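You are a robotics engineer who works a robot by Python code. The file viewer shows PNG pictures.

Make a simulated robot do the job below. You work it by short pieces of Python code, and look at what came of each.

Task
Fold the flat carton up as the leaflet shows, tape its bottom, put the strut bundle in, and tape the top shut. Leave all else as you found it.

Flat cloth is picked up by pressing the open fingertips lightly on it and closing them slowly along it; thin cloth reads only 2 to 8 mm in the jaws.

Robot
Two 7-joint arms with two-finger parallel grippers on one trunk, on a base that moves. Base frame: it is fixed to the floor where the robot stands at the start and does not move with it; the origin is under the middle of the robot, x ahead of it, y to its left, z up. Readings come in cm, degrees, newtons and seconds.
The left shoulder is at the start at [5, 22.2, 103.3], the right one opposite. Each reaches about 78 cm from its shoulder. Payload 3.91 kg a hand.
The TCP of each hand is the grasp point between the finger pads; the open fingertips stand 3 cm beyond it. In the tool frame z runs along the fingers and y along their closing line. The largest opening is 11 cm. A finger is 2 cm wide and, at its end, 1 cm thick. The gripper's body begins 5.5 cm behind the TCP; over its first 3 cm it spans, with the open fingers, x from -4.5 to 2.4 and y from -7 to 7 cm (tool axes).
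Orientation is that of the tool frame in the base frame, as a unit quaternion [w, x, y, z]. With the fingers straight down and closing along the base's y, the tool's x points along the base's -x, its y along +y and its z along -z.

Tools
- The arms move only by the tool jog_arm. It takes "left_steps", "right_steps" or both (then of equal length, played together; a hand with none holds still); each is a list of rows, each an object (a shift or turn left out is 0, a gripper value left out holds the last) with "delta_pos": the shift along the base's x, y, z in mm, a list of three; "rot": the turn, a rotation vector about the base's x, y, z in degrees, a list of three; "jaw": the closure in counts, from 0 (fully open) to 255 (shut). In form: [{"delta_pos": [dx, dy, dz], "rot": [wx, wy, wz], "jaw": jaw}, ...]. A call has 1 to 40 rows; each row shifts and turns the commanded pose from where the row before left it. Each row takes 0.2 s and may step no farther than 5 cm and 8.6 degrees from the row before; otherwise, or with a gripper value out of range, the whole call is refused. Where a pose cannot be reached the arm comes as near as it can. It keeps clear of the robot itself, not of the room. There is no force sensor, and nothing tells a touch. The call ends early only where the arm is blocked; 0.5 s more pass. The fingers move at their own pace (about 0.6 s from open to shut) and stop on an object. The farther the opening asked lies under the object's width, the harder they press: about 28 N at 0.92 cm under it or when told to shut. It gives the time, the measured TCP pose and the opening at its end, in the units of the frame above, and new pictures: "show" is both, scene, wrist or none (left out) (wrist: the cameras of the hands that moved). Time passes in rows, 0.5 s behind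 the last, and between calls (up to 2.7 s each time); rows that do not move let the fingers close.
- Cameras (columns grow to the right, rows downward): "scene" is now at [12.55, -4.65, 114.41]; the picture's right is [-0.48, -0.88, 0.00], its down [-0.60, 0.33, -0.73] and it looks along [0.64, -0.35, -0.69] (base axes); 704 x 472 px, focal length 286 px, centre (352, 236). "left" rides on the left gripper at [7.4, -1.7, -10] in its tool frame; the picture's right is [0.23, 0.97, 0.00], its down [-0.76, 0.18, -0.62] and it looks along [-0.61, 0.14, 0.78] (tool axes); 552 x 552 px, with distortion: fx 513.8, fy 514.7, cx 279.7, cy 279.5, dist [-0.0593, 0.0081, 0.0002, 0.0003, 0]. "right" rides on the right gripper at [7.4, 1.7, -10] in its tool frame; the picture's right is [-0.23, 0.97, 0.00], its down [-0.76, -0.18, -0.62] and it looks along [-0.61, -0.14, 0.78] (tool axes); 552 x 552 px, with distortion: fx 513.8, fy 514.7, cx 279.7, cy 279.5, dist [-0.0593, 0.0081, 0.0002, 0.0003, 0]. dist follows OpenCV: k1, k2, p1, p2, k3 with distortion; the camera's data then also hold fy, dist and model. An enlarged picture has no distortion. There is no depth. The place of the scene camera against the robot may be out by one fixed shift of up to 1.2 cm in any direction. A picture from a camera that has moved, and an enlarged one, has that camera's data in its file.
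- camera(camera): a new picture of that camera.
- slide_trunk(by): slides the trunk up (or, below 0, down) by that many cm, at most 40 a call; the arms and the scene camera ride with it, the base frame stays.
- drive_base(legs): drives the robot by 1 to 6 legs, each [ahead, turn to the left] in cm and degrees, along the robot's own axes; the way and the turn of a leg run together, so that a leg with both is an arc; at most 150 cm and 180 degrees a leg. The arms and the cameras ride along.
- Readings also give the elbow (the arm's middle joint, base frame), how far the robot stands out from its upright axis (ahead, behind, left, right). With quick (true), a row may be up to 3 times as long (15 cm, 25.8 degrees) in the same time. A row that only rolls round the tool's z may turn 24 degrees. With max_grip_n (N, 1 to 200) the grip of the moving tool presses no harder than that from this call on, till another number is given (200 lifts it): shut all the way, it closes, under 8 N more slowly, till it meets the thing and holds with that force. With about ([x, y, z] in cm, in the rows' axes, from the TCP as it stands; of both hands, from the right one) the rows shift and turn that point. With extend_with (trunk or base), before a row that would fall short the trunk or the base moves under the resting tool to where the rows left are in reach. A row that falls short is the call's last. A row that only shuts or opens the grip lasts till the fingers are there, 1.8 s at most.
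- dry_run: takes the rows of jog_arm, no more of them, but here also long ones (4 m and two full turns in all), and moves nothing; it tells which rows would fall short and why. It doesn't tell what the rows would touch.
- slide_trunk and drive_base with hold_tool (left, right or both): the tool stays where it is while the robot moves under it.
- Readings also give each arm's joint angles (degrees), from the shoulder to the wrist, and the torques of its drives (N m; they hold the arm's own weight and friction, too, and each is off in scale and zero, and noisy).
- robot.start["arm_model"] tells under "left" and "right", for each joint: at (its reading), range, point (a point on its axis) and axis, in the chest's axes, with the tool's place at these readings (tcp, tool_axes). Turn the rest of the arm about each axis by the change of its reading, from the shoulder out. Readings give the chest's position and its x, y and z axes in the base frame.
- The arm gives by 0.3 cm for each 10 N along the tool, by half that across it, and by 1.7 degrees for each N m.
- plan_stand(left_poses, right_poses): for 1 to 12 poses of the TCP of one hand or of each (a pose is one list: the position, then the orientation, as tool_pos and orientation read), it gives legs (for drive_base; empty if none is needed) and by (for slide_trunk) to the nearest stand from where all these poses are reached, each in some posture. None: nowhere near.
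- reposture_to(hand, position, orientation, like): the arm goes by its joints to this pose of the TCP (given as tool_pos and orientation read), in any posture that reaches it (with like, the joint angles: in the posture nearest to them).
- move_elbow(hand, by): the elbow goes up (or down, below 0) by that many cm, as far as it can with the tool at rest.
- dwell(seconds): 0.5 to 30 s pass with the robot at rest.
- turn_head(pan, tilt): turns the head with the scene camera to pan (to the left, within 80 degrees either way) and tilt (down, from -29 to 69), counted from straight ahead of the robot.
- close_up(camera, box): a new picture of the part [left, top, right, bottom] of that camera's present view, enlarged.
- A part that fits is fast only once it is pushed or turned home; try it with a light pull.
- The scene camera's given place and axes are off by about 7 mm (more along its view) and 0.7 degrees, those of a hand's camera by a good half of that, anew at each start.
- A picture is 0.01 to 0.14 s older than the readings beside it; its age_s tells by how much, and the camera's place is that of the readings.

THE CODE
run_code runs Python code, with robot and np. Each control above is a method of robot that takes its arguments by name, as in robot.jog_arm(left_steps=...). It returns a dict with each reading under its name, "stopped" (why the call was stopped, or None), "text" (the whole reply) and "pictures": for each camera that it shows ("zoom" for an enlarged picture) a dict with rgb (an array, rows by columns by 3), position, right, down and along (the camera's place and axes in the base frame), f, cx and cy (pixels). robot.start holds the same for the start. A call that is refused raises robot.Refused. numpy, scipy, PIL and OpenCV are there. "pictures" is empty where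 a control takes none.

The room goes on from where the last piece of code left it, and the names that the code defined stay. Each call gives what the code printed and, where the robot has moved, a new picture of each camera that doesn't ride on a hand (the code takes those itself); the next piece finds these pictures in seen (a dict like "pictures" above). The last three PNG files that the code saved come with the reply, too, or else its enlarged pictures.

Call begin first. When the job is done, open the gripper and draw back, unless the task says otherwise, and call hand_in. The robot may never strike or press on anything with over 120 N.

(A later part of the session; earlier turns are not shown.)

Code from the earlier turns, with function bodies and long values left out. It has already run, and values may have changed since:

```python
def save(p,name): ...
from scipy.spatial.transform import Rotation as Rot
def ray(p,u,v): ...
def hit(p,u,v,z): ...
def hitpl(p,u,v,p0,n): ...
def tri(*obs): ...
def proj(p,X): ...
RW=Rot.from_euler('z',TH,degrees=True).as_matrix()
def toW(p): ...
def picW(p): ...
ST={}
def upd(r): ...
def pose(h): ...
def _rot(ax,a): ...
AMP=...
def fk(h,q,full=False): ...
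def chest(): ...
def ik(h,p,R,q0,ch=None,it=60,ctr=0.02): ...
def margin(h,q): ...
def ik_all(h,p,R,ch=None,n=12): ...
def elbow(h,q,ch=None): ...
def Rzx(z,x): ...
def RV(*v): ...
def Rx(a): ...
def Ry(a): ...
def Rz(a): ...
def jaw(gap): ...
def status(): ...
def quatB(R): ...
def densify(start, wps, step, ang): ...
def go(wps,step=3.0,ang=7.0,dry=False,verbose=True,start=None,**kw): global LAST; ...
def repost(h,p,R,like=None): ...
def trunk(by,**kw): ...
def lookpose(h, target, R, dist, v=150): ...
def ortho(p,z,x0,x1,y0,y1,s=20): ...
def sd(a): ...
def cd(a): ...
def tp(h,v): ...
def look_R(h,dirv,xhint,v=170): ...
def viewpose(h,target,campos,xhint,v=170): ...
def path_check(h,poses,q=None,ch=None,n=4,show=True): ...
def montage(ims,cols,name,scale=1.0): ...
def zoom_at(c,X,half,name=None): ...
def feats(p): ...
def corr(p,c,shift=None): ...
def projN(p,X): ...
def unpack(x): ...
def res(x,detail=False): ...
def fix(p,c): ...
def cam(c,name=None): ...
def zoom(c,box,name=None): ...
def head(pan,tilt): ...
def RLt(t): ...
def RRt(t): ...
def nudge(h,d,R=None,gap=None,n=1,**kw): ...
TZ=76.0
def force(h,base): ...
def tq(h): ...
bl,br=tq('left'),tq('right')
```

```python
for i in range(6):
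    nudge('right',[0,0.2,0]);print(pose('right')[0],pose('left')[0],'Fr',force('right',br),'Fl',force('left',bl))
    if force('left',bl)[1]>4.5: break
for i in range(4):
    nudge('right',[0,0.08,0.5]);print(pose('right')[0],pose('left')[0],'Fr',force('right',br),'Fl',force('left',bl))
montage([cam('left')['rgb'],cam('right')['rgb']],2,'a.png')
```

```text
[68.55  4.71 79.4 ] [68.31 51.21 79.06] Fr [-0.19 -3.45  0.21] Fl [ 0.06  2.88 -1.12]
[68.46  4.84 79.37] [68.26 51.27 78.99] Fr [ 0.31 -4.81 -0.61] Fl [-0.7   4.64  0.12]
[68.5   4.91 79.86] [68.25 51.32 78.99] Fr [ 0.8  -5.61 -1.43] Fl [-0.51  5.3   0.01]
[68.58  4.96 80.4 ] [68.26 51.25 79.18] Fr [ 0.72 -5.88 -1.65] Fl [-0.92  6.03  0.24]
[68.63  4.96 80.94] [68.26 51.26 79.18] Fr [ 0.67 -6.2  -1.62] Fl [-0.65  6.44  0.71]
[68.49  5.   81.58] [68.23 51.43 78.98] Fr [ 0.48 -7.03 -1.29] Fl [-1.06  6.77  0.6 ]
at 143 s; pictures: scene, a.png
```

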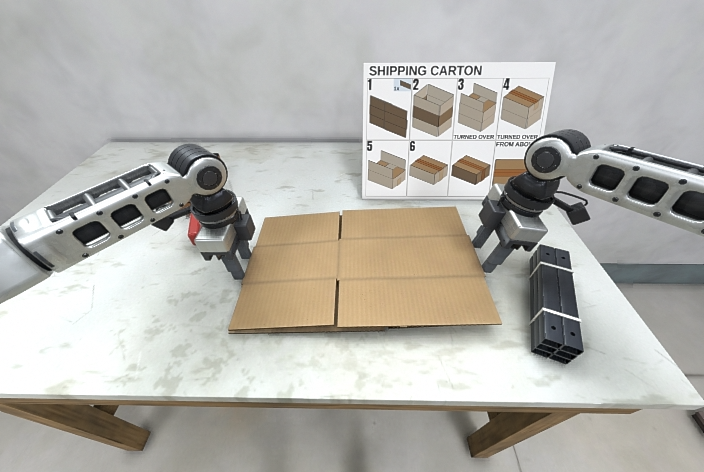

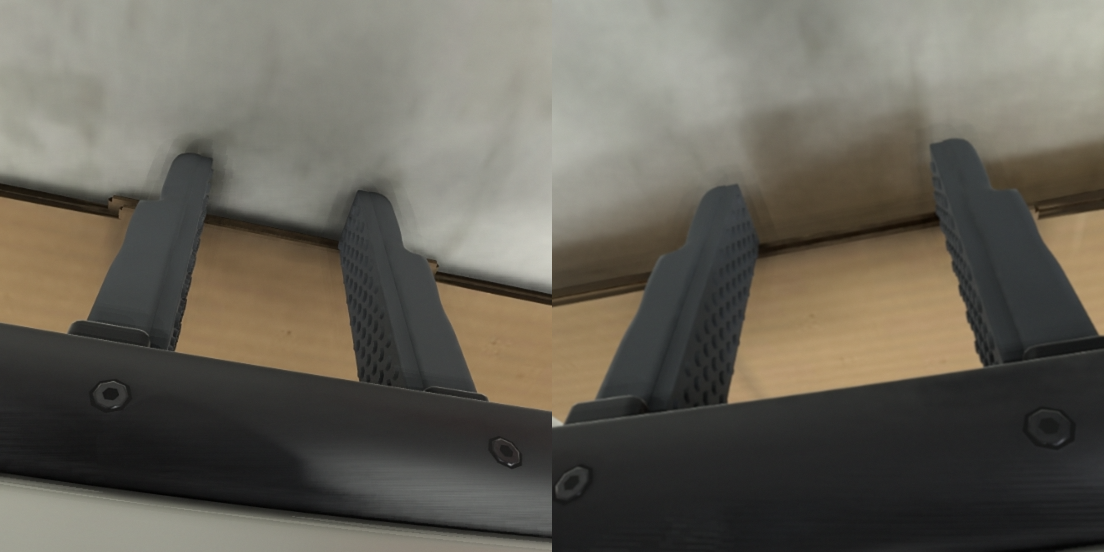

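```python
phi=9.0;Wc=18.0
while phi<39:
    d=np.array([0,Wc*(cd(phi)-cd(phi+3)),Wc*(sd(phi+3)-sd(phi))]);phi+=3
    F=force('left',bl)[1];d[1]+=np.clip((5-F)*0.04,-0.25,0.05)
    nudge('right',d,n=2);print(phi,pose('right')[0],pose('left')[0],'Fr',force('right',br),'Fl',force('left',bl))
montage([cam('left')['rgb'],cam('right')['rgb']],2,'a.png')
```

```text
12.0 [68.59  5.1  82.16] [68.24 51.45 78.98] Fr [ 0.62 -7.76 -1.45] Fl [-1.02  7.44  0.93]
15.0 [68.65  5.28 83.17] [68.23 51.47 78.98] Fr [ 0.71 -7.46 -1.18] Fl [-1.01  7.77  1.03]
18.0 [68.52  5.41 84.13] [68.24 51.47 78.98] Fr [ 0.3  -7.01 -0.51] Fl [-1.72  7.64  1.75]
21.0 [68.58  5.57 85.03] [68.28 51.6  79.17] Fr [ 0.25 -7.72 -0.41] Fl [-1.14  8.17  1.35]
24.0 [68.58  5.91 85.98] [68.28 51.62 79.17] Fr [ 0.63 -6.83 -0.51] Fl [-1.43  8.19  1.2 ]
27.0 [68.54  6.13 86.74] [68.28 51.59 79.16] Fr [ 0.51 -6.01 -1.19] Fl [-1.39  7.29  0.72]
30.0 [68.5   6.78 87.62] [68.25 51.57 79.02] Fr [ 0.21 -5.43 -0.74] Fl [-0.94  6.57  0.17]
33.0 [68.53  7.08 88.26] [68.25 51.54 79.01] Fr [ 0.09 -4.75 -0.61] Fl [-0.96  6.13  0.33]
36.0 [68.65  7.69 89.19] [68.24 51.37 79.1 ] Fr [-0.3  -4.14 -0.24] Fl [-0.73  5.06  0.35]
39.0 [68.67  8.31 89.84] [68.24 51.33 79.09] Fr [ 0.27 -3.56 -1.1 ] Fl [-0.44  4.48  0.06]
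at 151 s; pictures: scene, a.png
```

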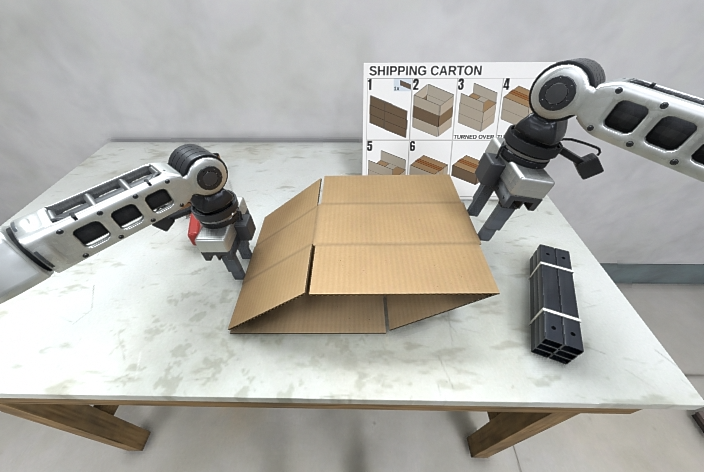

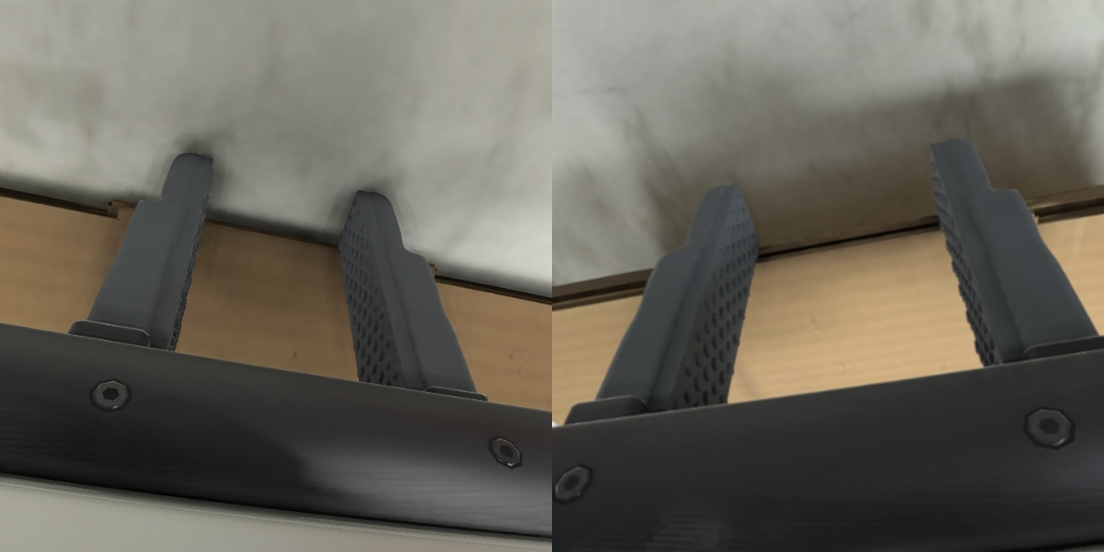

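```python
CMD={}
def leftpose(t,Yc):
    R=RLt(t);corner=np.array([68.3,Yc,TZ+0.12+2*sd(t)]);return corner-R@np.array([-1,0,3]),R
p,R=pose('left');Yc=(p+R@np.array([-1,0,3]))[1];print(Yc)
go([{'left':leftpose(t,Yc-0.1-0.005*t)} for t in (10,20,30,40)],ang=4)
bl=tq('left');print('Fr',force('right',br))
while phi<69:
    d=np.array([0,Wc*(cd(phi)-cd(phi+5)),Wc*(sd(phi+5)-sd(phi))-0.05]);phi+=5
    nudge('right',d,n=2);print(phi,pose('right')[0],pose('left')[0],'Fr',force('right',br),'Fl',force('left',bl))
montage([cam('left')['rgb'],cam('right')['rgb']],2,'a.png')
```

```text
50.258667378245555
left p [68.38 52.53 79.16] err [ 0.08 -0.12  0.1 ] aerr 0.3 gap 4.04 q [ 44  46 -46  77  98 -77 -76]
Fr [-0.01 -3.22  0.04]
44.0 [68.51  9.33 90.98] [68.37 52.58 79.13] Fr [-0.06 -4.15  0.13] Fl [-1.17  0.48 -0.59]
49.0 [68.64 10.37 92.01] [68.4  52.59 79.06] Fr [ 0.32 -3.03 -0.8 ] Fl [-0.62 -0.04 -0.46]
54.0 [68.67 11.55 93.01] [68.39 52.56 79.07] Fr [ 0.28 -2.5  -1.2 ] Fl [-0.45 -0.4  -0.36]
59.0 [68.56 12.98 93.76] [68.29 52.6  79.07] Fr [-0.32 -2.47 -0.5 ] Fl [-0.39 -0.74  0.1 ]
64.0 [68.64 14.42 94.49] [68.29 52.58 79.08] Fr [-0.49 -2.36 -0.17] Fl [-0.11 -0.78 -0.24]
69.0 [68.66 15.93 95.12] [68.28 52.56 79.08] Fr [ 0.08 -1.38 -1.79] Fl [-0.22 -1.5  -0.16]
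at 159 s; pictures: scene, a.png
```

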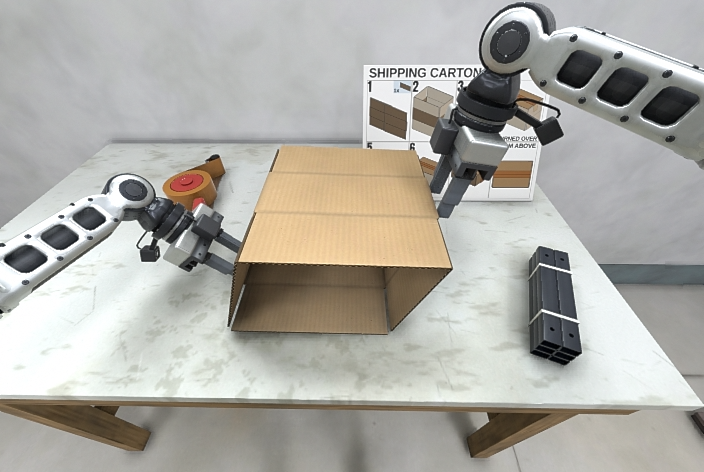

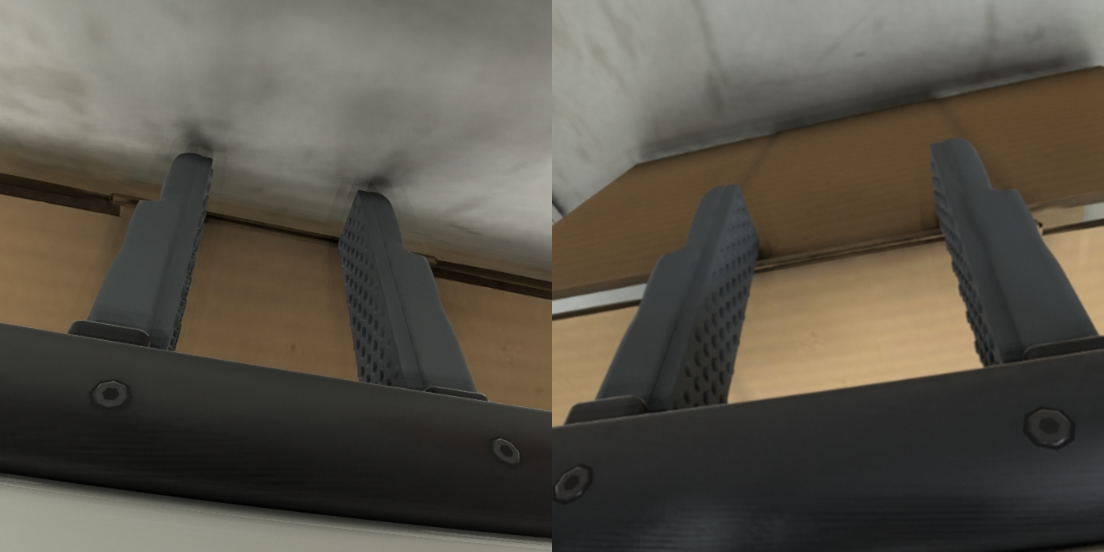

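```python
while phi<101:
    d=np.array([0,Wc*(cd(phi)-cd(phi+4)),Wc*(sd(phi+4)-sd(phi))-0.1]);phi+=4
    nudge('right',d,n=2);print(phi,pose('right')[0],pose('left')[0],'Fr',force('right',br),'Fl',force('left',bl))
cam('scene','a.png')
for i in range(4):
    nudge('right',[0,-1.2,0],n=2);print(pose('right')[0],'Fr',force('right',br),'Fl',force('left',bl))
```

```text
73.0 [68.5  17.08 95.41] [68.28 52.57 79.07] Fr [ 0.01 -1.61 -1.46] Fl [-0.43 -1.5  -0.09]
77.0 [68.56 18.38 95.56] [68.28 52.57 79.07] Fr [ 0.16 -1.04 -1.69] Fl [-0.59 -0.94  0.39]
81.0 [68.54 19.73 95.69] [68.28 52.55 79.08] Fr [-0.36 -1.01 -1.89] Fl [ 0.04 -2.2  -0.4 ]
85.0 [68.51 20.77 95.99] [68.28 52.55 79.07] Fr [-0.3  -1.06 -1.82] Fl [ 0.05 -2.18 -0.35]
89.0 [68.44 21.99 95.83] [68.27 52.55 79.07] Fr [-0.59 -1.28 -1.63] Fl [ 0.21 -2.13 -0.3 ]
93.0 [68.52 23.3  95.77] [68.27 52.58 79.04] Fr [-1.07 -2.31 -0.19] Fl [ 0.06 -1.33 -0.54]
97.0 [68.56 24.48 95.58] [68.28 52.56 79.07] Fr [-0.88 -1.76 -0.48] Fl [-0.09 -1.64 -0.9 ]
101.0 [68.58 25.59 95.18] [68.36 52.81 79.  ] Fr [-0.28 -6.1   0.06] Fl [-0.3   2.45 -1.21]
[68.32 24.59 95.27] Fr [ 0.13 -1.07 -2.25] Fl [-0.24 -2.67 -1.22]
[68.62 23.44 95.23] Fr [-0.94 -0.26 -1.08] Fl [ 0.1  -2.8  -0.34]
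[68.47 22.25 95.16] Fr [-0.68 -0.72 -1.22] Fl [-0.29 -2.76 -0.42]
[68.55 21.01 95.17] Fr [ 0.11 -0.55 -2.27] Fl [-0.2  -2.24 -0.42]
at 168 s; pictures: scene, a.png
```

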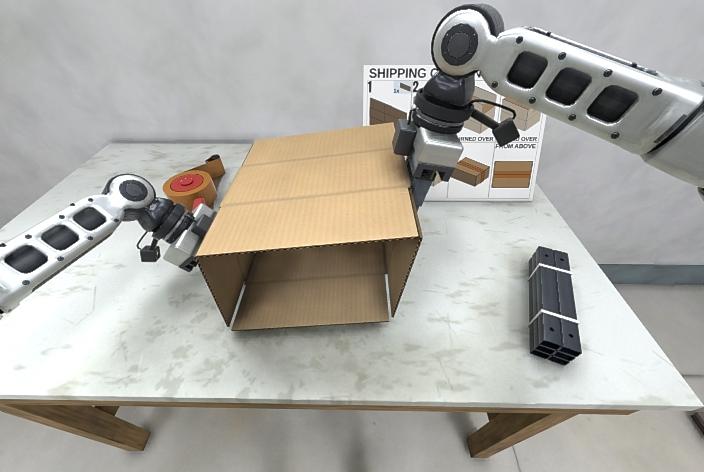

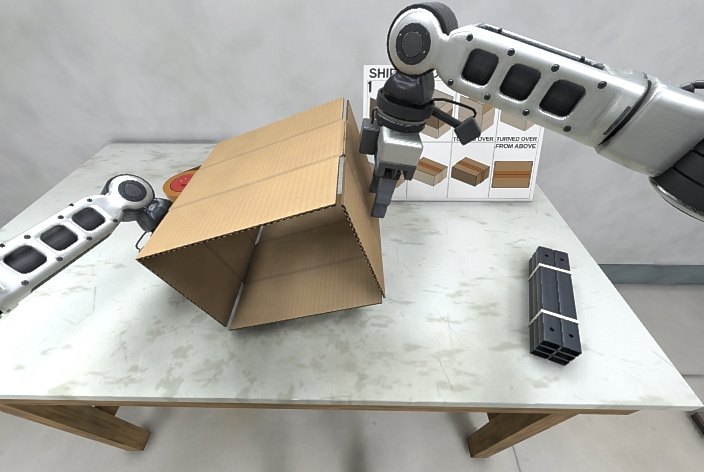

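```python
status()
Z=zoom('scene',[110,80,430,350],'b.png')
montage([cam('left')['rgb'],cam('right')['rgb']],2,'a.png')
Sx=cam('scene')
for uv in [(228,329),(137,259),(337,205),(383,302)]: print(hitpl(Sx,*uv,[54.5,0,0],[1,0,0]))
```

```text
left p [68.19 52.52 79.12] z [ 0.   -0.65 -0.76] x [ 0.    0.76 -0.65] gap 4.05 q [ 43  46 -46  76  98 -77 -77] tq [9.27 3.57 3.86 2.99 0.84 0.35 0.05]
right p [68.55 21.01 95.17] z [ 0.01  0.17 -0.98] x [ 0.   -0.98 -0.17] gap 4.96 q [ 84  29 -75  88  89 -93 -32] tq [12.56  0.41  6.21  0.79  0.29  0.12  0.01]
t 168.1 chest [ 19.69  29.81 110.53] stopped None
[54.5  49.6  78.03]
[54.5  54.91 95.24]
[ 54.5   31.08 103.35]
[54.5  25.44 86.16]
at 168 s; pictures: b.png, a.png
```

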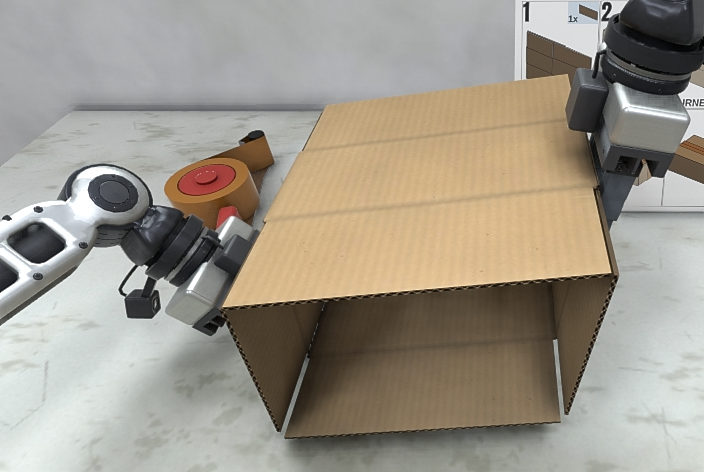

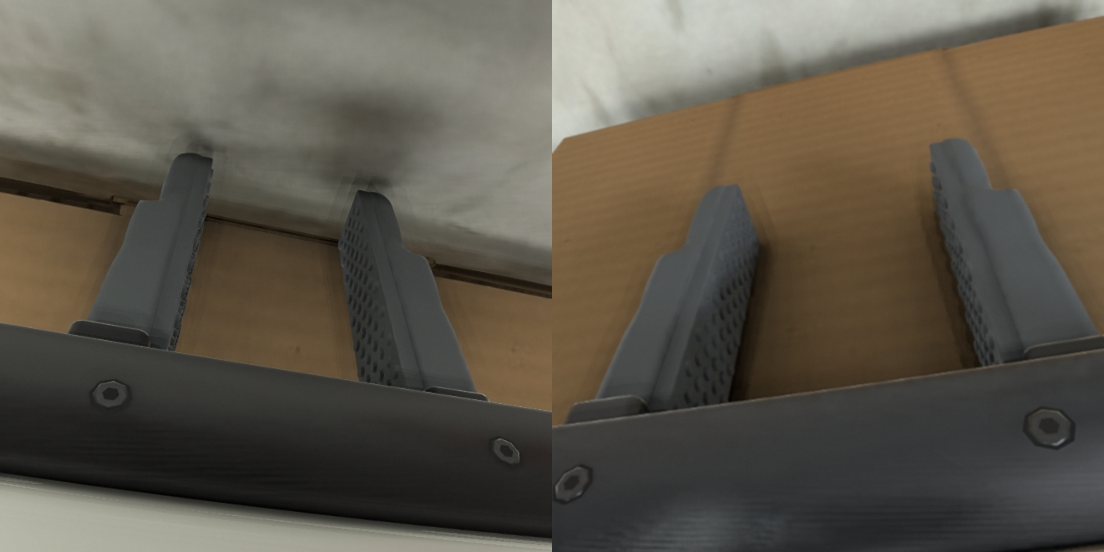

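```python
nudge('right',[0,-1.5,-1.0],n=4);nudge('right',[0,-5,0],n=6)
Sx=cam('scene');Z=zoom('scene',[180,110,480,350],'b.png')
```

```text
at 171 s; pictures: scene, b.png
```

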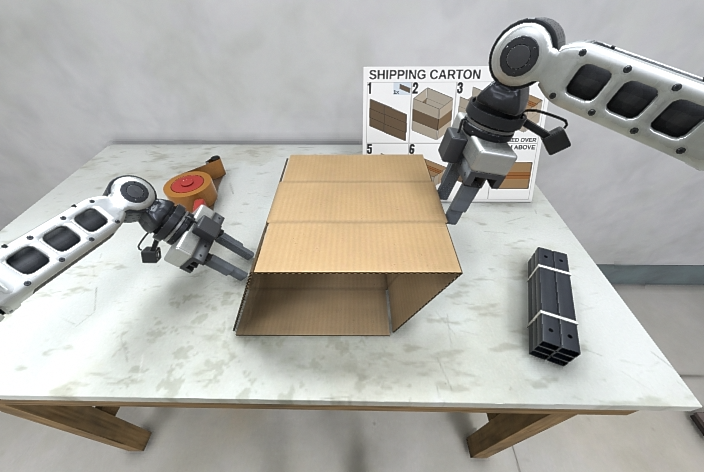

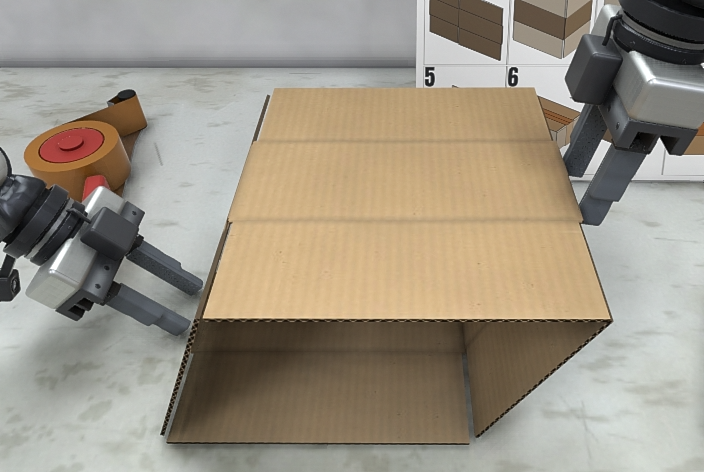

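```python
for uv in [(167,442),(469,443),(202,319),(611,321)]: print(hitpl(Z,*uv,[54.4,0,0],[1,0,0]))
nudge('right',[0,-4,-2],n=8);upd(robot.dwell(seconds=1))
Z=zoom('scene',[180,110,520,350],'b.png')
```

```text
[54.4  48.81 76.53]
[54.4  23.69 76.63]
[54.4  41.71 93.2 ]
[54.4  16.34 93.11]
at 174 s; pictures: scene, b.png
```

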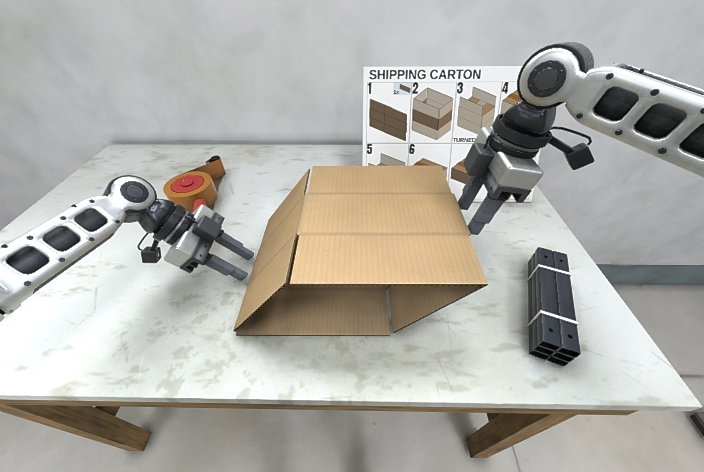

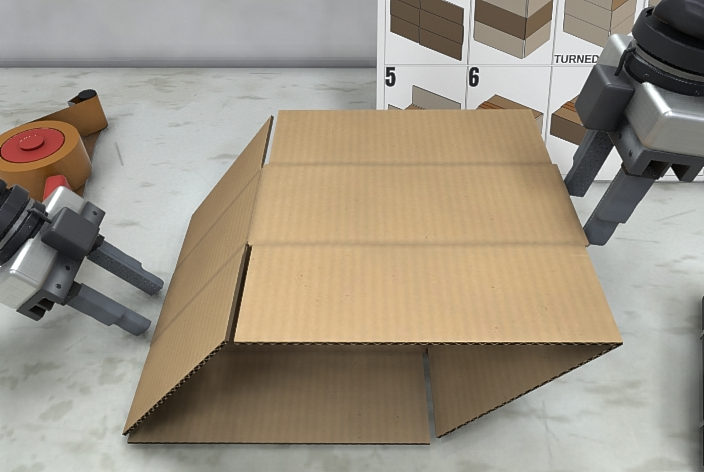

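```python
print(pose('right')[0])
phi=52
while phi<75:
    d=np.array([0,Wc*(cd(phi)-cd(phi+4)),Wc*(sd(phi+4)-sd(phi))*0.75]);phi+=4
    nudge('right',d,n=2);print(phi,pose('right')[0],'Fr',force('right',br),'Fl',force('left',bl))
go({'left':([66,57,84],None)})
Z=zoom('scene',[180,110,520,350],'b.png')
```

```text
[68.41 10.39 92.26]
56 [68.54 11.55 92.73] Fr [ 0.32 -0.12 -1.88] Fl [ 0.32 -2.92  0.79]
60 [68.39 12.61 93.18] Fr [-0.43 -0.82 -0.54] Fl [ 0.17 -2.59  0.91]
64 [68.28 13.53 93.59] Fr [-0.38 -0.84 -0.2 ] Fl [-0.42 -1.55  2.03]
68 [68.42 14.75 93.98] Fr [ 0.22 -0.86 -1.  ] Fl [-0.34 -1.26  2.25]
72 [68.48 15.91 94.29] Fr [-0.29 -1.3  -0.4 ] Fl [ 0.09 -1.39  2.5 ]
76 [68.32 17.15 94.74] Fr [-0.58 -0.66 -1.09] Fl [-0.03 -1.25  2.77]
left p [65.95 56.98 83.82] err [-0.05 -0.02 -0.18] aerr 0.1 gap 4.05 q [ 42  55 -42  83 103 -81 -76]
at 180 s; pictures: scene, b.png
```

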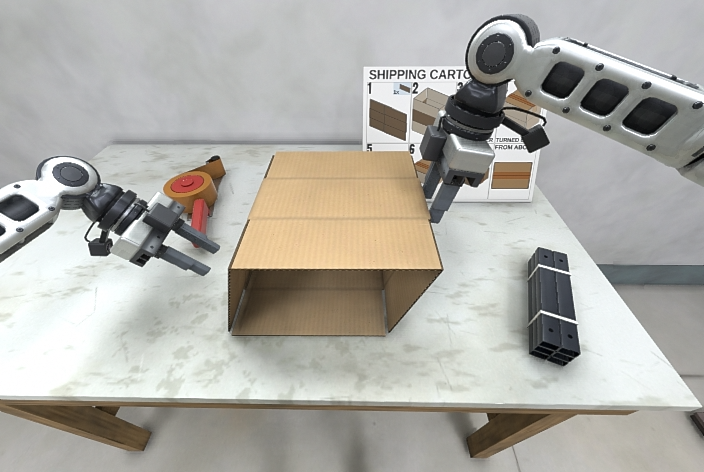

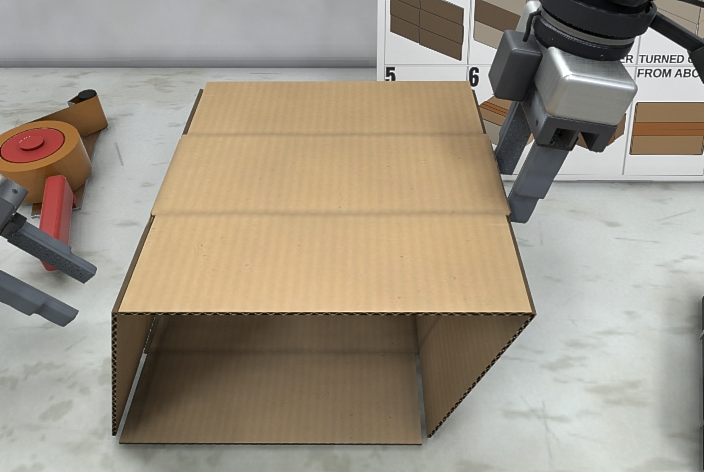

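```python
for uv in [(115,435),(115,314),(428,436),(534,315)]: print(hitpl(Z,*uv,[55.0,0,0],[1,0,0]))
for uv in [(120,443),(421,443),(118,313),(531,313)]: print(hitpl(Z,*uv,[54.4,0,0],[1,0,0]))
FWD=Rzx([1,0,0],[0,0,1])
def Rgrip(phi,pitch): return Rx(90-phi)@Ry(pitch)@FWD
print(Rgrip(77,10))
for h,Y in(('left',48),('right',22)):
    for q in ik_all(h,[58.5,Y,85],Rgrip(77,10),n=20)[:4]:
        print(h,np.round(q),elbow(h,q))
        w,m,qe=path_check(h,[([58.5,Y,85],Rgrip(77,10)),([58.5,Y,90],Rgrip(90,10)),([58.5,Y,104],Rgrip(90,50)),([60,Y,104],Rgrip(90,100))],q=q,show=False);print('    ',round(w,1),round(m),np.round(qe))
```

```text
[55.   50.05 76.56]
[55.   44.96 92.92]
[55.   23.78 76.65]
[55.   18.5  92.93]
[54.4  49.51 76.35]
[54.4  24.41 76.62]
[54.4  44.32 93.79]
[54.4  19.01 93.89]
[[ 0.17  0.    0.98]
 [-0.22 -0.97  0.04]
 [ 0.96 -0.22 -0.17]]
left [ 13.  51. -67. 132. 130.  73.  77.] [29.71 74.12 91.4 ]
     35.6 1 [ 74. -22.  37. 108.  68. 114. -69.]
left [ -14.   35.  -36.  132.  -53.  -53. -121.] [20.   68.17 86.09]
     8.2 1 [ 116.   42. -102.  100.  118.  -98. -124.]
left [ 32.  54. -88. 132. -47. -83. -95.] [34.67 74.94 94.57]
     8.3 1 [ 116.   42. -102.  100.  118.  -98. -124.]
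left [-31. -12.  -6. 132.  -8. -20. 161.] [11.16 45.58 84.87]
     35.6 1 [  74.  -22.   37.  108. -112. -114.  111.]
right [ -3.  23. -53. 126. 122.  61.  80.] [24.69 -2.73 82.73]
     48.6 1 [ 71. -22.  22. 100.  56. 114. -67.]
right [ 12.  31. -68. 126. -54. -74. -90.] [31.11 -6.09 84.96]
     62.8 1 [  71.  -22.    8.  123.  -77. -114. -171.]
at 180 s; pictures: none, as the robot has not moved
```

```python
def ik(h,p,R,q0,ch=None,it=60,ctr=1.0):
    cp,cR=ch if ch is not None else chest()
    p=cR.T@(np.array(p)-cp);R=cR.T@R;q=np.array(q0,float);rg=AMP[h]['rg']
    for k in range(it):
        pc,Rc,pts,axs=fk(h,q,True)
        e=np.r_[p-pc,20*Rot.from_matrix(R@Rc.T).as_rotvec()]
        J=np.vstack([np.cross(axs,pc-pts).T,20*axs.T])
        lo=q-rg[:,0];hi=rg[:,1]-q
        g=np.exp(-lo/12)-np.exp(-hi/12)
        Wt=np.diag(1/(1+10*np.exp(-np.minimum(lo,hi)/3)))
        Jp=Wt@J.T@np.linalg.inv(J@Wt@J.T+0.3*np.eye(6))
        nv=np.linalg.svd(J)[2][-1]
        dq=np.degrees(Jp@e)+nv*np.clip(ctr*40*(nv@g),-4,4)*(k<it-6)
        dq*=min(1,20/max(1e-9,np.abs(dq).max()))
        q=np.clip(q+dq,rg[:,0]+0.5,rg[:,1]-0.5)
    pc,Rc=fk(h,q)
    return q,np.linalg.norm(p-pc),np.degrees(np.linalg.norm(Rot.from_matrix(R@Rc.T).as_rotvec()))
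I3=np.eye(3)
for cz in(110,120):
  ch=(np.array([19.7,29.8,cz]),I3)
  for h,Y in(('left',48),('right',22)):
    for q in ik_all(h,[58.5,Y,85],Rgrip(73,10),ch,n=10)[:3]:
        print(cz,h,np.round(q),elbow(h,q,ch))
        w,m,qe=path_check(h,[([58.5,Y,85],Rgrip(73,10)),([58.5,Y,90],Rgrip(90,10)),([58.5,Y,104],Rgrip(90,50)),([60,Y,104],Rgrip(90,100))],q=q,ch=ch,show=False);print('    ',round(w,1),round(m),np.round(qe))
```

```text
110 left [ -8.  41. -42. 133. 128.  60.  59.] [22.84 70.35 86.55]
     34.5 0 [ 75. -22.  39. 108.  67. 114. -69.]
110 left [   9.   50.  -62.  133.  -50.  -73. -110.] [28.77 73.66 89.89]
     8.2 0 [ 124.   41. -111.  100.  123.  -94. -126.]
110 left [-32. -15.  -5. 133.  -4. -21. 152.] [11.3  44.08 84.57]
     34.5 0 [  75.  -22.   39.  108. -113. -114.  111.]
110 right [ -3.  23. -52. 127. 124.  61.  83.] [24.66 -2.78 82.02]
     47.9 0 [ 72. -22.  23. 100.  56. 114. -67.]
110 right [  5.  28. -60. 127. -55. -68. -92.] [28.03 -4.84 83.08]
     63.8 0 [  61.  -22.    1.  125. -100. -114. -172.]
120 left [-16.  31. -38. 113. 108.  46.  76.] [19.17 66.26 94.38]
     32.2 0 [ 55. -22.  30. 111.  88. 114. -59.]
120 left [ 24.  47. -89. 113. 123.  79.  93.] [ 33.69  72.51 100.29]
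     32.2 0 [ 55. -22.  30. 111.  88. 114. -59.]
120 left [ -17.   30.  -36.  113.  -72.  -45. -105.] [18.66 65.74 94.22]
     2.4 0 [ 108.   44. -108.  105.  110.  -87. -123.]
120 right [ 10.  30. -72. 108. -64. -67. -69.] [29.85 -5.5  93.69]
     34.1 0 [  48.  -22.   -1.  105.  -32. -114. -172.]
120 right [-19.   9. -35. 108. -80. -34. -82.] [16.76  3.95 91.48]
     34.1 0 [  48.  -22.   -1.  105.  -32. -114. -172.]
120 right [-29. -10. -18. 108.  87.  11.  94.] [12.41 13.58 93.49]
     44.1 0 [ 51. -22.  13. 105.  84. 114. -49.]
at 180 s; pictures: none, as the robot has not moved
```

```python
for cx,cz in((19.7,118),(12,118),(8,114)):
  ch=(np.array([cx,33,cz]),I3)
  for h,Y in(('left',48),('right',22)):
    print(cx,cz,h)
    q,e,a=ik(h,[58.5,Y,85],Rgrip(73,10),[20,50,-70,120,-50,-70,-100],ch)
    path_check(h,[([58.5,Y,85],Rgrip(73,10)),([58.5,Y,90],Rgrip(90,10)),([60,Y,98],Rgrip(90,30)),([62,Y,104],Rgrip(90,60)),([62,Y,104],Rgrip(90,80)),([62,Y,101],Rgrip(90,100))],q=q,ch=ch)
```

```text
19.7 118 left
[58.5 48.  85. ] [ 0.98  0.05 -0.17] [   2.   38.  -61.  116.  -63.  -66. -104.] err 0.0 elb [26.54 72.12 93.5 ]
[58.5 48.  90. ] [ 0.98 -0.   -0.17] [ -2.  39. -53. 127. -56. -62. -98.] err 0.0 elb [25.08 72.83 93.93]
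[60. 48. 98.] [ 0.87  0.   -0.5 ] [  17.   36.  -45.  142.  -10.  -89. -125.] err 0.0 elb [33.22 71.7  94.65]
[ 62.  48. 104.] [ 0.5   0.   -0.87] [ 104.   48. -100.  129.   68.  -80.  -96.] err 0.0 elb [ 45.59  75.91 122.99]
[ 62.  48. 104.] [ 0.17  0.   -0.98] [ 110.   43. -104.  114.   94.  -80. -110.] err 0.0 elb [ 46.61  74.08 125.35]
[ 62.  48. 101.] [-0.17  0.   -0.98] [ 106.   37. -108.   98.  110.  -86. -122.] err 0.0 elb [ 48.99  71.39 124.17]
19.7 118 right
[58.5 22.  85. ] [ 0.98  0.05 -0.17] [  4.  34. -63. 115. -64. -62. -72.] err 0.0 elb [27.22 -4.58 92.55]
[58.5 22.  90. ] [ 0.98 -0.   -0.17] [   2.   32.  -58.  124.  -58.  -66. -102.] err 0.0 elb [26.46 -3.57 91.91]
[60. 22. 98.] [ 0.87  0.   -0.5 ] [  15.   24.  -47.  139.  -18.  -92. -132.] err 0.0 elb [33.44  0.18 91.52]
[ 62.  22. 104.] [ 0.5   0.   -0.87] [ 107.   38. -103.  126.   69.  -79.  -89.] err 0.0 elb [ 48.23  -6.2  124.94]
[ 62.  22. 104.] [ 0.17  0.   -0.98] [ 110.   35. -104.  112.   95.  -79. -105.] err 0.0 elb [ 48.73  -4.87 126.21]
[ 62.  22. 101.] [-0.17  0.   -0.98] [ 105.   30. -107.   96.  111.  -85. -118.] err 0.0 elb [ 50.67  -2.45 124.36]
12 118 left
[58.5 48.  85. ] [ 0.98  0.05 -0.17] [  16.   36.  -64.  106.  -53.  -63. -103.] err 0.0 elb [24.99 71.11 94.06]
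[58.5 48.  90. ] [ 0.98 -0.   -0.17] [ 14.  38. -55. 116. -46. -59. -97.] err 0.0 elb [23.86 72.05 94.36]
[60. 48. 98.] [ 0.87  0.   -0.5 ] [  36.   40.  -54.  128.    1.  -82. -116.] err 0.0 elb [32.01 73.25 99.58]
[ 62.  48. 104.] [ 0.5   0.   -0.87] [  98.   43.  -95.  111.   67.  -78. -108.] err 0.0 elb [ 39.97  74.   121.02]
[ 62.  48. 104.] [ 0.17  0.   -0.98] [ 106.   36. -103.   95.   94.  -80. -122.] err 0.0 elb [ 41.42  71.05 124.54]
[ 62.  48. 101.] [-0.17  0.   -0.98] [ 102.   27. -107.   75.  111.  -89. -135.] err 0.0 elb [ 43.87  67.   123.34]
12 118 right
[58.5 22.  85. ] [ 0.98  0.05 -0.17] [ 16.  32. -63. 105. -54. -58. -71.] err 0.0 elb [25.18 -3.38 93.05]
[58.5 22.  90. ] [ 0.98 -0.   -0.17] [ 17.  31. -61. 114. -47. -64. -99.] err 0.0 elb [25.81 -3.26 93.2 ]
[60. 22. 98.] [ 0.87  0.   -0.5 ] [  36.   31.  -55.  125.   -4.  -87. -119.] err 0.0 elb [33.49 -3.1  97.38]
[ 62.  22. 104.] [ 0.5   0.   -0.87] [ 101.   35.  -98.  109.   68.  -78. -103.] err 0.0 elb [ 42.03  -4.83 122.43]
[ 62.  22. 104.] [ 0.17  0.   -0.98] [ 106.   29. -103.   92.   95.  -80. -118.] err 0.0 elb [ 42.98  -2.11 125.  ]
[ 62.  22. 101.] [-0.17  0.   -0.98] [ 102.   21. -107.   72.  112.  -88. -132.] err 0.0 elb [ 44.96   1.83 123.32]
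8 114 left
[58.5 48.  85. ] [ 0.98  0.05 -0.17] [  25.   36.  -64.  107.  -43.  -63. -108.] err 0.0 elb [24.49 71.27 91.64]
[58.5 48.  90. ] [ 0.98 -0.   -0.17] [  24.   38.  -56.  116.  -35.  -61. -102.] err 0.0 elb [24.   72.13 92.04]
[60. 48. 98.] [ 0.87  0.   -0.5 ] [  53.   41.  -61.  122.   12.  -81. -114.] err 0.0 elb [ 32.21  73.61 100.51]
[ 62.  48. 104.] [ 0.5   0.   -0.87] [ 104.   39.  -96.  100.   74.  -77. -116.] err 0.0 elb [ 36.85  72.24 119.56]
[ 62.  48. 104.] [ 0.17  0.   -0.98] [ 109.   30. -103.   81.   99.  -83. -131.] err 0.0 elb [ 38.35  68.47 122.45]
[ 62.  48. 101.] [-0.17  0.   -0.98] [ 105.   19. -108.   58.  115.  -95. -144.] err 0.0 elb [ 40.88  63.35 120.8 ]
8 114 right
[58.5 22.  85. ] [ 0.98  0.05 -0.17] [ 24.  32. -62. 106. -44. -57. -78.] err 0.0 elb [24.36 -3.27 90.26]
[58.5 22.  90. ] [ 0.98 -0.   -0.17] [  28.   32.  -61.  113.  -36.  -66. -103.] err 0.0 elb [26.04 -3.3  91.16]
[60. 22. 98.] [ 0.87  0.   -0.5 ] [  54.   33.  -63.  119.    9.  -86. -113.] err 0.0 elb [34.31 -4.12 99.38]
[ 62.  22. 104.] [ 0.5   0.   -0.87] [ 105.   32.  -98.   98.   75.  -77. -112.] err 0.0 elb [ 38.49  -3.24 120.6 ]
[ 62.  22. 104.] [ 0.17  0.   -0.98] [ 109.   24. -103.   79.  100.  -83. -127.] err 0.0 elb [ 39.55   0.39 122.78]
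[ 62.  22. 101.] [-0.17  0.   -0.98] [ 104.   14. -108.   55.  116.  -95. -141.] err 0.0 elb [ 41.6    5.54 120.67]
at 180 s; pictures: none, as the robot has not moved
```

```python
p0=pose('right')[0]
trunk(7,hold_tool='right');print(pose('right')[0]-p0)
r=upd(robot.drive_base(legs=[[-6,0]],hold_tool='right'));print(r['stopped'],pose('right')[0]-p0);status()
W1=[{'left':([52,58,90],Rz(-45)@Rx(-45)@Ry(30)@FWD,4)},{'left':([50,48,86],Rgrip(73,10))}]
go(W1,dry=True)
```

```text
chest [ 19.69  29.82 117.48] None
[ 0.09  0.01 -0.1 ]
None [0.2  0.15 0.06]
left p [60.05 56.87 90.7 ] z [ 0.   -0.65 -0.76] x [ 0.    0.76 -0.65] gap 4.05 q [ 42  55 -43  83 103 -81 -76] tq [8.12 4.56 4.   1.89 0.57 0.22 0.03]
right p [68.55 17.26 94.77] z [ 0.    0.17 -0.99] x [ 0.   -0.99 -0.17] gap 4.99 q [ 78  27 -77  71  84 -86 -48] tq [13.44 -0.09  5.63  1.13  0.21  0.08  0.03]
t 183.5 chest [ 13.86  29.68 117.53] stopped None
left hand would fall short: row 15, 16, 17, 18, 29 (row 15: joint 7 at its end (1 is at the shoulder); short by 0.4 cm and 7.0 degrees; another posture of the arm reaches the last pose; with extend_with the robot looks for a place from which the rows are in reach)
at 183 s; pictures: scene
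```

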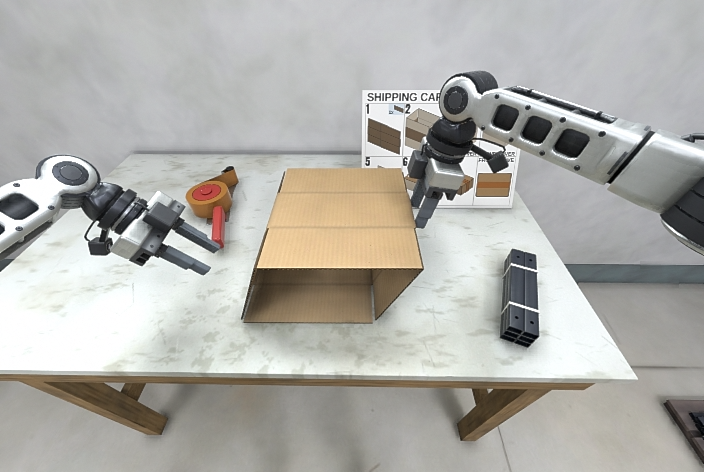

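```python
W1=[{'left':([53,60,90],Ry(20)@Rzx([1,0,0],[0,1,0]),4)},{'left':([50,55,88],Rgrip(90,10))},{'left':([49,48,85.5],Rgrip(73,10))}]
path_check('left',[pose('left')]+[w['left'][:2] for w in W1])
go(W1,dry=True)
```

```text
[60.05 56.87 90.7 ] [ 0.   -0.65 -0.76] [ 47.  58. -51.  83. 108. -77. -77.] err 0.0 elb [ 32.08  76.34 106.77]
[53. 60. 90.] [ 0.94 -0.   -0.34] [  4.  78. -53. 131. -38. -53.  17.] err 0.0 elb [ 20.27  80.74 109.98]
[50. 55. 88.] [ 0.98  0.   -0.17] [  4.  66. -65. 128. -61. -65. -70.] err 0.0 elb [ 20.28  78.47 104.01]
[49.  48.  85.5] [ 0.98  0.05 -0.17] [  -4.   46.  -60.  123.  -66.  -67. -100.] err 0.0 elb [18.03 72.21 95.67]
every row is in reach
at 183 s; pictures: scene
```

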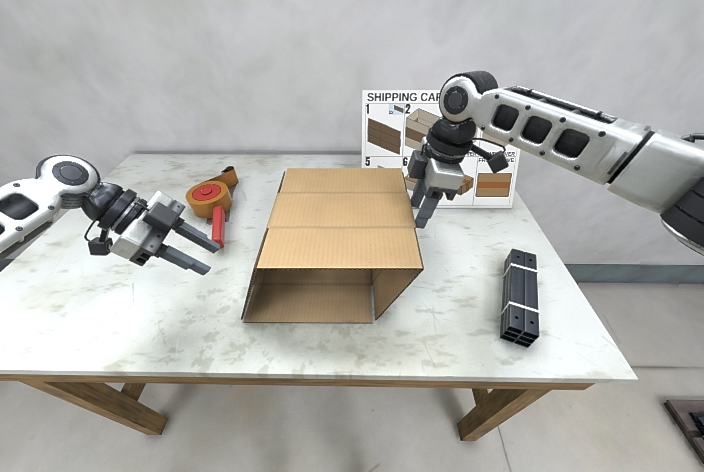

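```python
go(W1)
A=cam('left','a.png');Z=zoom('scene',[190,150,450,340],'b.png')
```

```text
left p [49.04 48.05 85.74] err [0.04 0.05 0.24] aerr 0.4 gap 4.05 q [  -3   46  -62  123  -66  -68 -100]
at 190 s; pictures: scene, a.png, b.png
```

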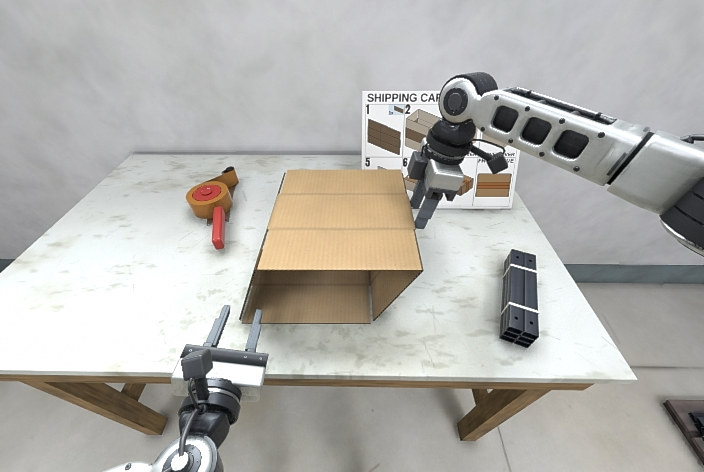

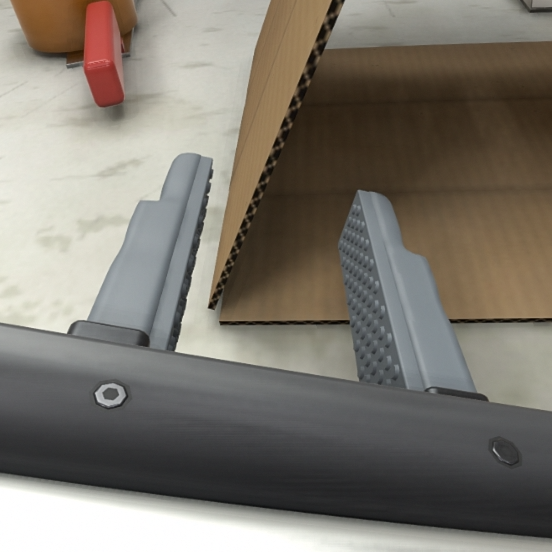

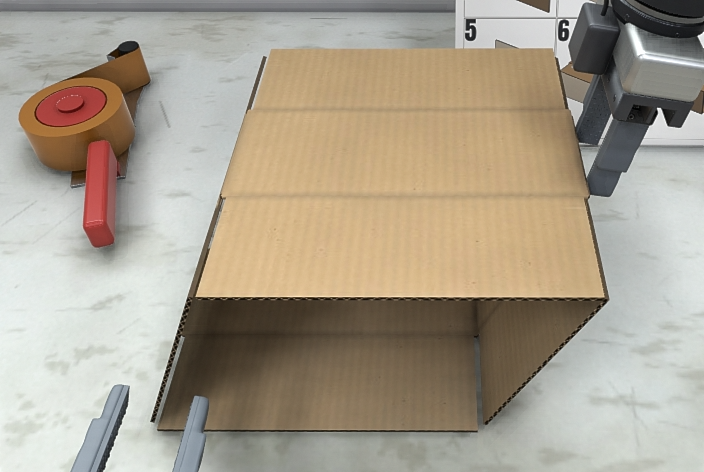

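```python
print(tri((A,211,308),(Z,153,421)),tri((A,220,323),(Z,158,430)))
e0=hitpl(A,211,308,[55,0,0],[1,0,0]);e1=hitpl(A,338,2,[55,0,0],[1,0,0]);print(e0,e1,np.degrees(np.arctan2(e1[2]-e0[2],e0[1]-e1[1])))
ph=np.degrees(np.arctan2(e1[2]-e0[2],e0[1]-e1[1]))
m=e0+(e1-e0)/np.linalg.norm(e1-e0)*8.3;print(m)
go([{'left':([51,m[1],m[2]+0.8],Rgrip(ph,10))},{'left':([58.7,m[1],m[2]],Rgrip(ph,10))}],step=1.5)
A=cam('left','a.png')
```

```text
(array([54.79, 51.82, 77.23]), [0.13, 0.13]) (array([54.31, 51.43, 76.72]), [0.14, 0.14])
[55.   51.97 77.11] [55.   46.37 89.89] 66.32727805781758
[55.   48.64 84.71]
left p [58.74 48.94 84.54] err [ 0.04  0.3  -0.17] aerr 0.5 gap 4.05 q [  10   41  -58  110  -55  -59 -107]
at 192 s; pictures: scene, a.png
```

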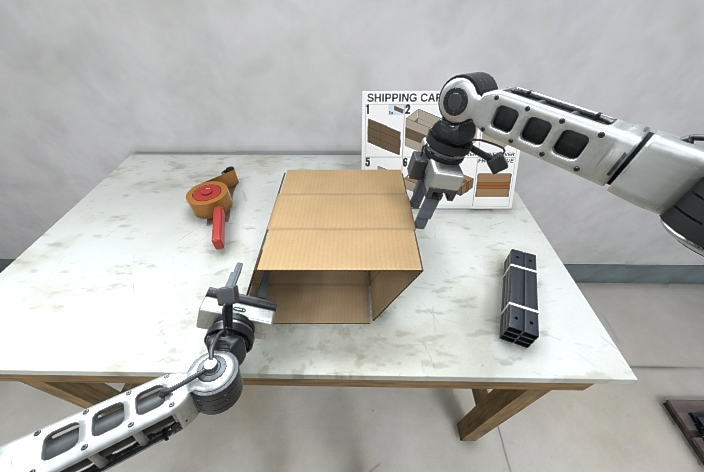

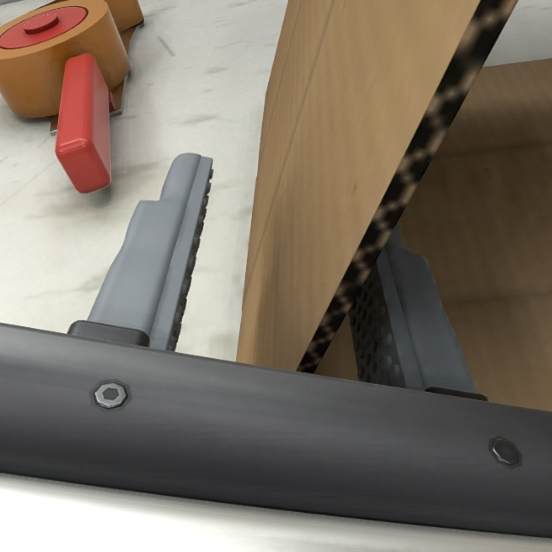

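```python
print(hitpl(A,308,368,[55,0,0],[1,0,0]),hitpl(A,496,2,[55,0,0],[1,0,0]))
nudge('left',[0,-0.6,0],n=2)
bl=tq('left')
for g in (2.5,1.2,0): nudge('left',[0,0,0],gap=g,n=2)
print(ST['left_finger_gap'],pose('left')[0],force('left',bl))
nudge('right',[0,-3,1],n=5)
print(ST['left_finger_gap'],pose('left')[0],force('left',bl))
A=cam('left','a.png')
```

```text
[55.   48.09 85.68] [55.   45.54 91.58]
0.3 [58.71 48.46 84.74] [-1.4   4.84  2.85]
0.3 [58.72 48.32 84.78] [-0.35  3.02  2.96]
at 196 s; pictures: scene, a.png
```

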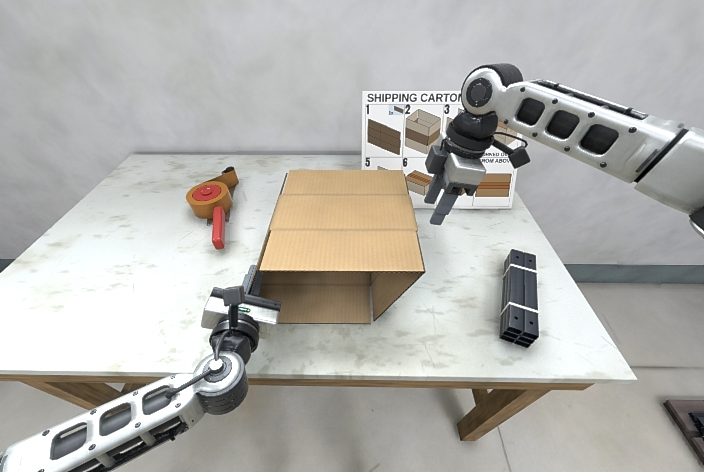

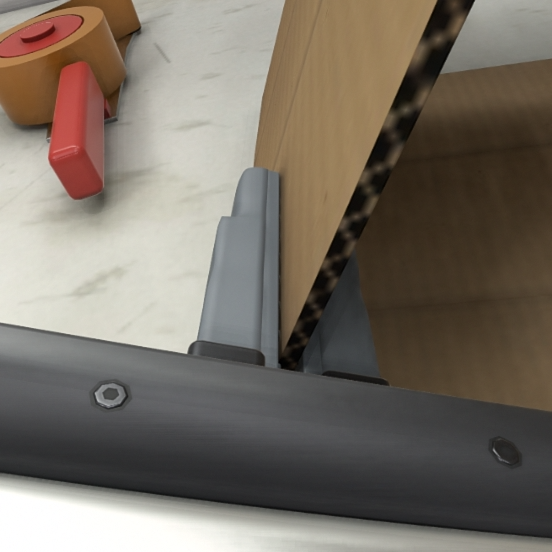

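```python
W1=[{'right':([60,5,96],RRt(20),4)},{'right':([52,5,92],Ry(20)@Rzx([1,0,0],[0,-1,0]))},{'right':([49,12,88],Rgrip(90,10))},{'right':([49,22,85.5],Rgrip(ph,10))}]
path_check('right',[pose('right')]+[w['right'][:2] for w in W1])
r=go(W1,dry=True)
if 'every row' in r['text']:
    go(W1);B=cam('right','a.png');Z=zoom('scene',[190,150,450,340],'b.png')
```

```text
[68.42 14.32 95.61] [ 0.    0.17 -0.98] [ 86.  32. -90.  72.  95. -80. -50.] err 0.0 elb [ 45.32  -6.35 115.93]
[60.  5. 96.] [-0.    0.34 -0.94] [ 86.  60. -91.  96. 104. -73. -56.] err 0.0 elb [ 35.82 -17.06 116.44]
[52.  5. 92.] [ 0.94 -0.   -0.34] [ 37.  73. -88. 138. -34. -69.  13.] err 0.0 elb [ 25.5  -20.34 109.32]
[49. 12. 88.] [ 0.98 -0.   -0.17] [  8.  52. -72. 128. -61. -74. -82.] err 0.0 elb [ 22.27 -14.84  98.3 ]
[49.  22.  85.5] [ 0.98  0.07 -0.16] [ -3.  29. -63. 117. -70. -63. -70.] err 0.0 elb [18.52 -5.57 90.96]
every row is in reach
right p [49.25 21.72 85.67] err [ 0.25 -0.28  0.17] aerr 0.3 gap 4.05 q [ 30  35 -99 118 -56 -88 -56]
at 203 s; pictures: scene, a.png, b.png
```

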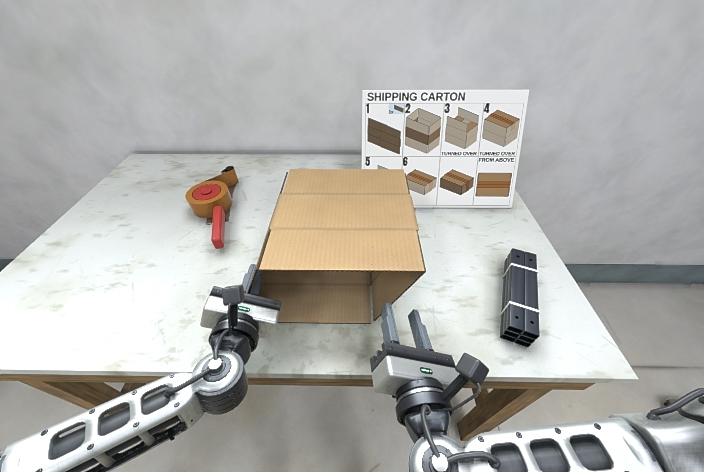

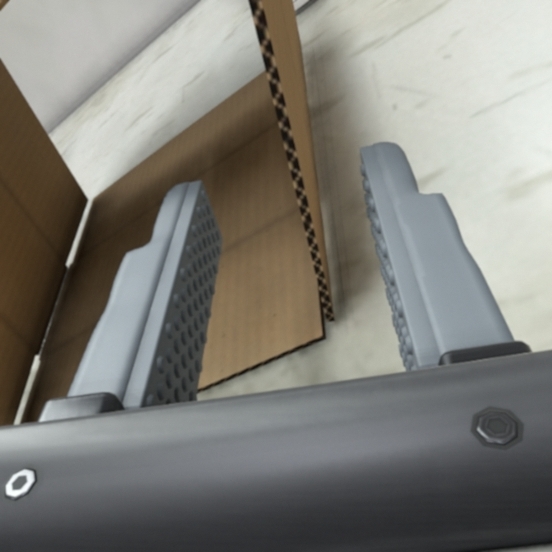

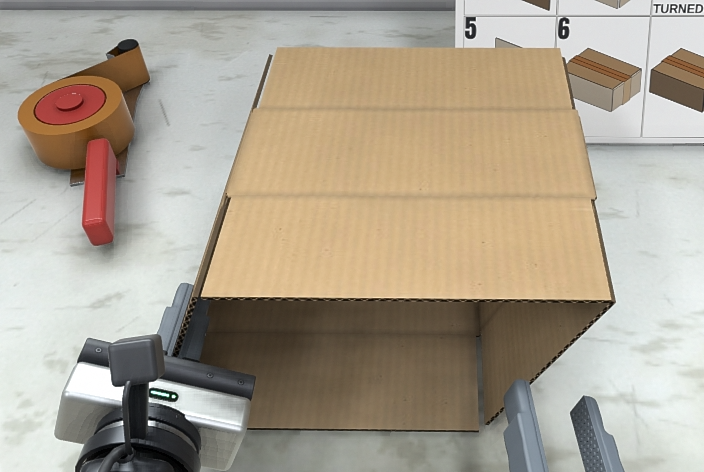

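```python
x,_=tri((B,331,320),(Z,486,424));print(x,_)
e0=hitpl(B,331,320,[54.8,0,0],[1,0,0]);e1=hitpl(B,256,1,[54.8,0,0],[1,0,0]);ph2=np.degrees(np.arctan2(e1[2]-e0[2],e0[1]-e1[1]));print(e0,e1,ph2)
m2=e0+(e1-e0)*(84.75-e0[2])/(e1[2]-e0[2]);print(m2)
go([{'right':([51,m2[1],m2[2]+0.8],Rgrip(ph,10))},{'right':([58.6,m2[1],m2[2]],Rgrip(ph,10))}],step=1.5)
go({'right':([58.6,m2[1],m2[2]],Rgrip(ph,10))})
B=cam('right','a.png')
br=tq('right')
for g in (2.5,1.2,0): nudge('right',[0,0,0],gap=g,n=2)
print(ST['right_finger_gap'],pose('right')[0],force('right',br),force('left',bl));status()
```

```text
[54.68 25.61 76.64] [0.06, 0.06]
[54.8  25.74 76.41] [54.8  20.12 88.75] 65.49861870746867
[54.8  21.94 84.75]
right p [58.62 22.2  84.71] err [ 0.02  0.26 -0.04] aerr 0.2 gap 4.05 q [ 38  32 -93 105 -46 -77 -53]
right p [58.53 21.81 84.71] err [-0.07 -0.12 -0.04] aerr 0.2 gap 4.05 q [ 38  32 -93 106 -46 -77 -53]
0.32 [58.7  21.81 84.62] [0.21 1.07 0.28] [-1.59  2.15  3.53]
left p [58.7  48.3  84.79] z [ 0.98  0.07 -0.16] x [ 0.17 -0.4   0.9 ] gap 0.3 q [  10   40  -58  110  -56  -60 -108] tq [ 3.86  1.62  1.95  3.1  -0.1   0.32  0.18]
right p [58.7  21.81 84.62] z [ 0.98  0.07 -0.16] x [ 0.17 -0.4   0.9 ] gap 0.32 q [ 38  32 -93 106 -46 -76 -52] tq [ 7.05  1.78  4.11  3.25 -0.95 -0.5  -0.07]
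t 208.4 chest [ 13.73  29.72 117.49] stopped None
at 208 s; pictures: scene, a.png
```

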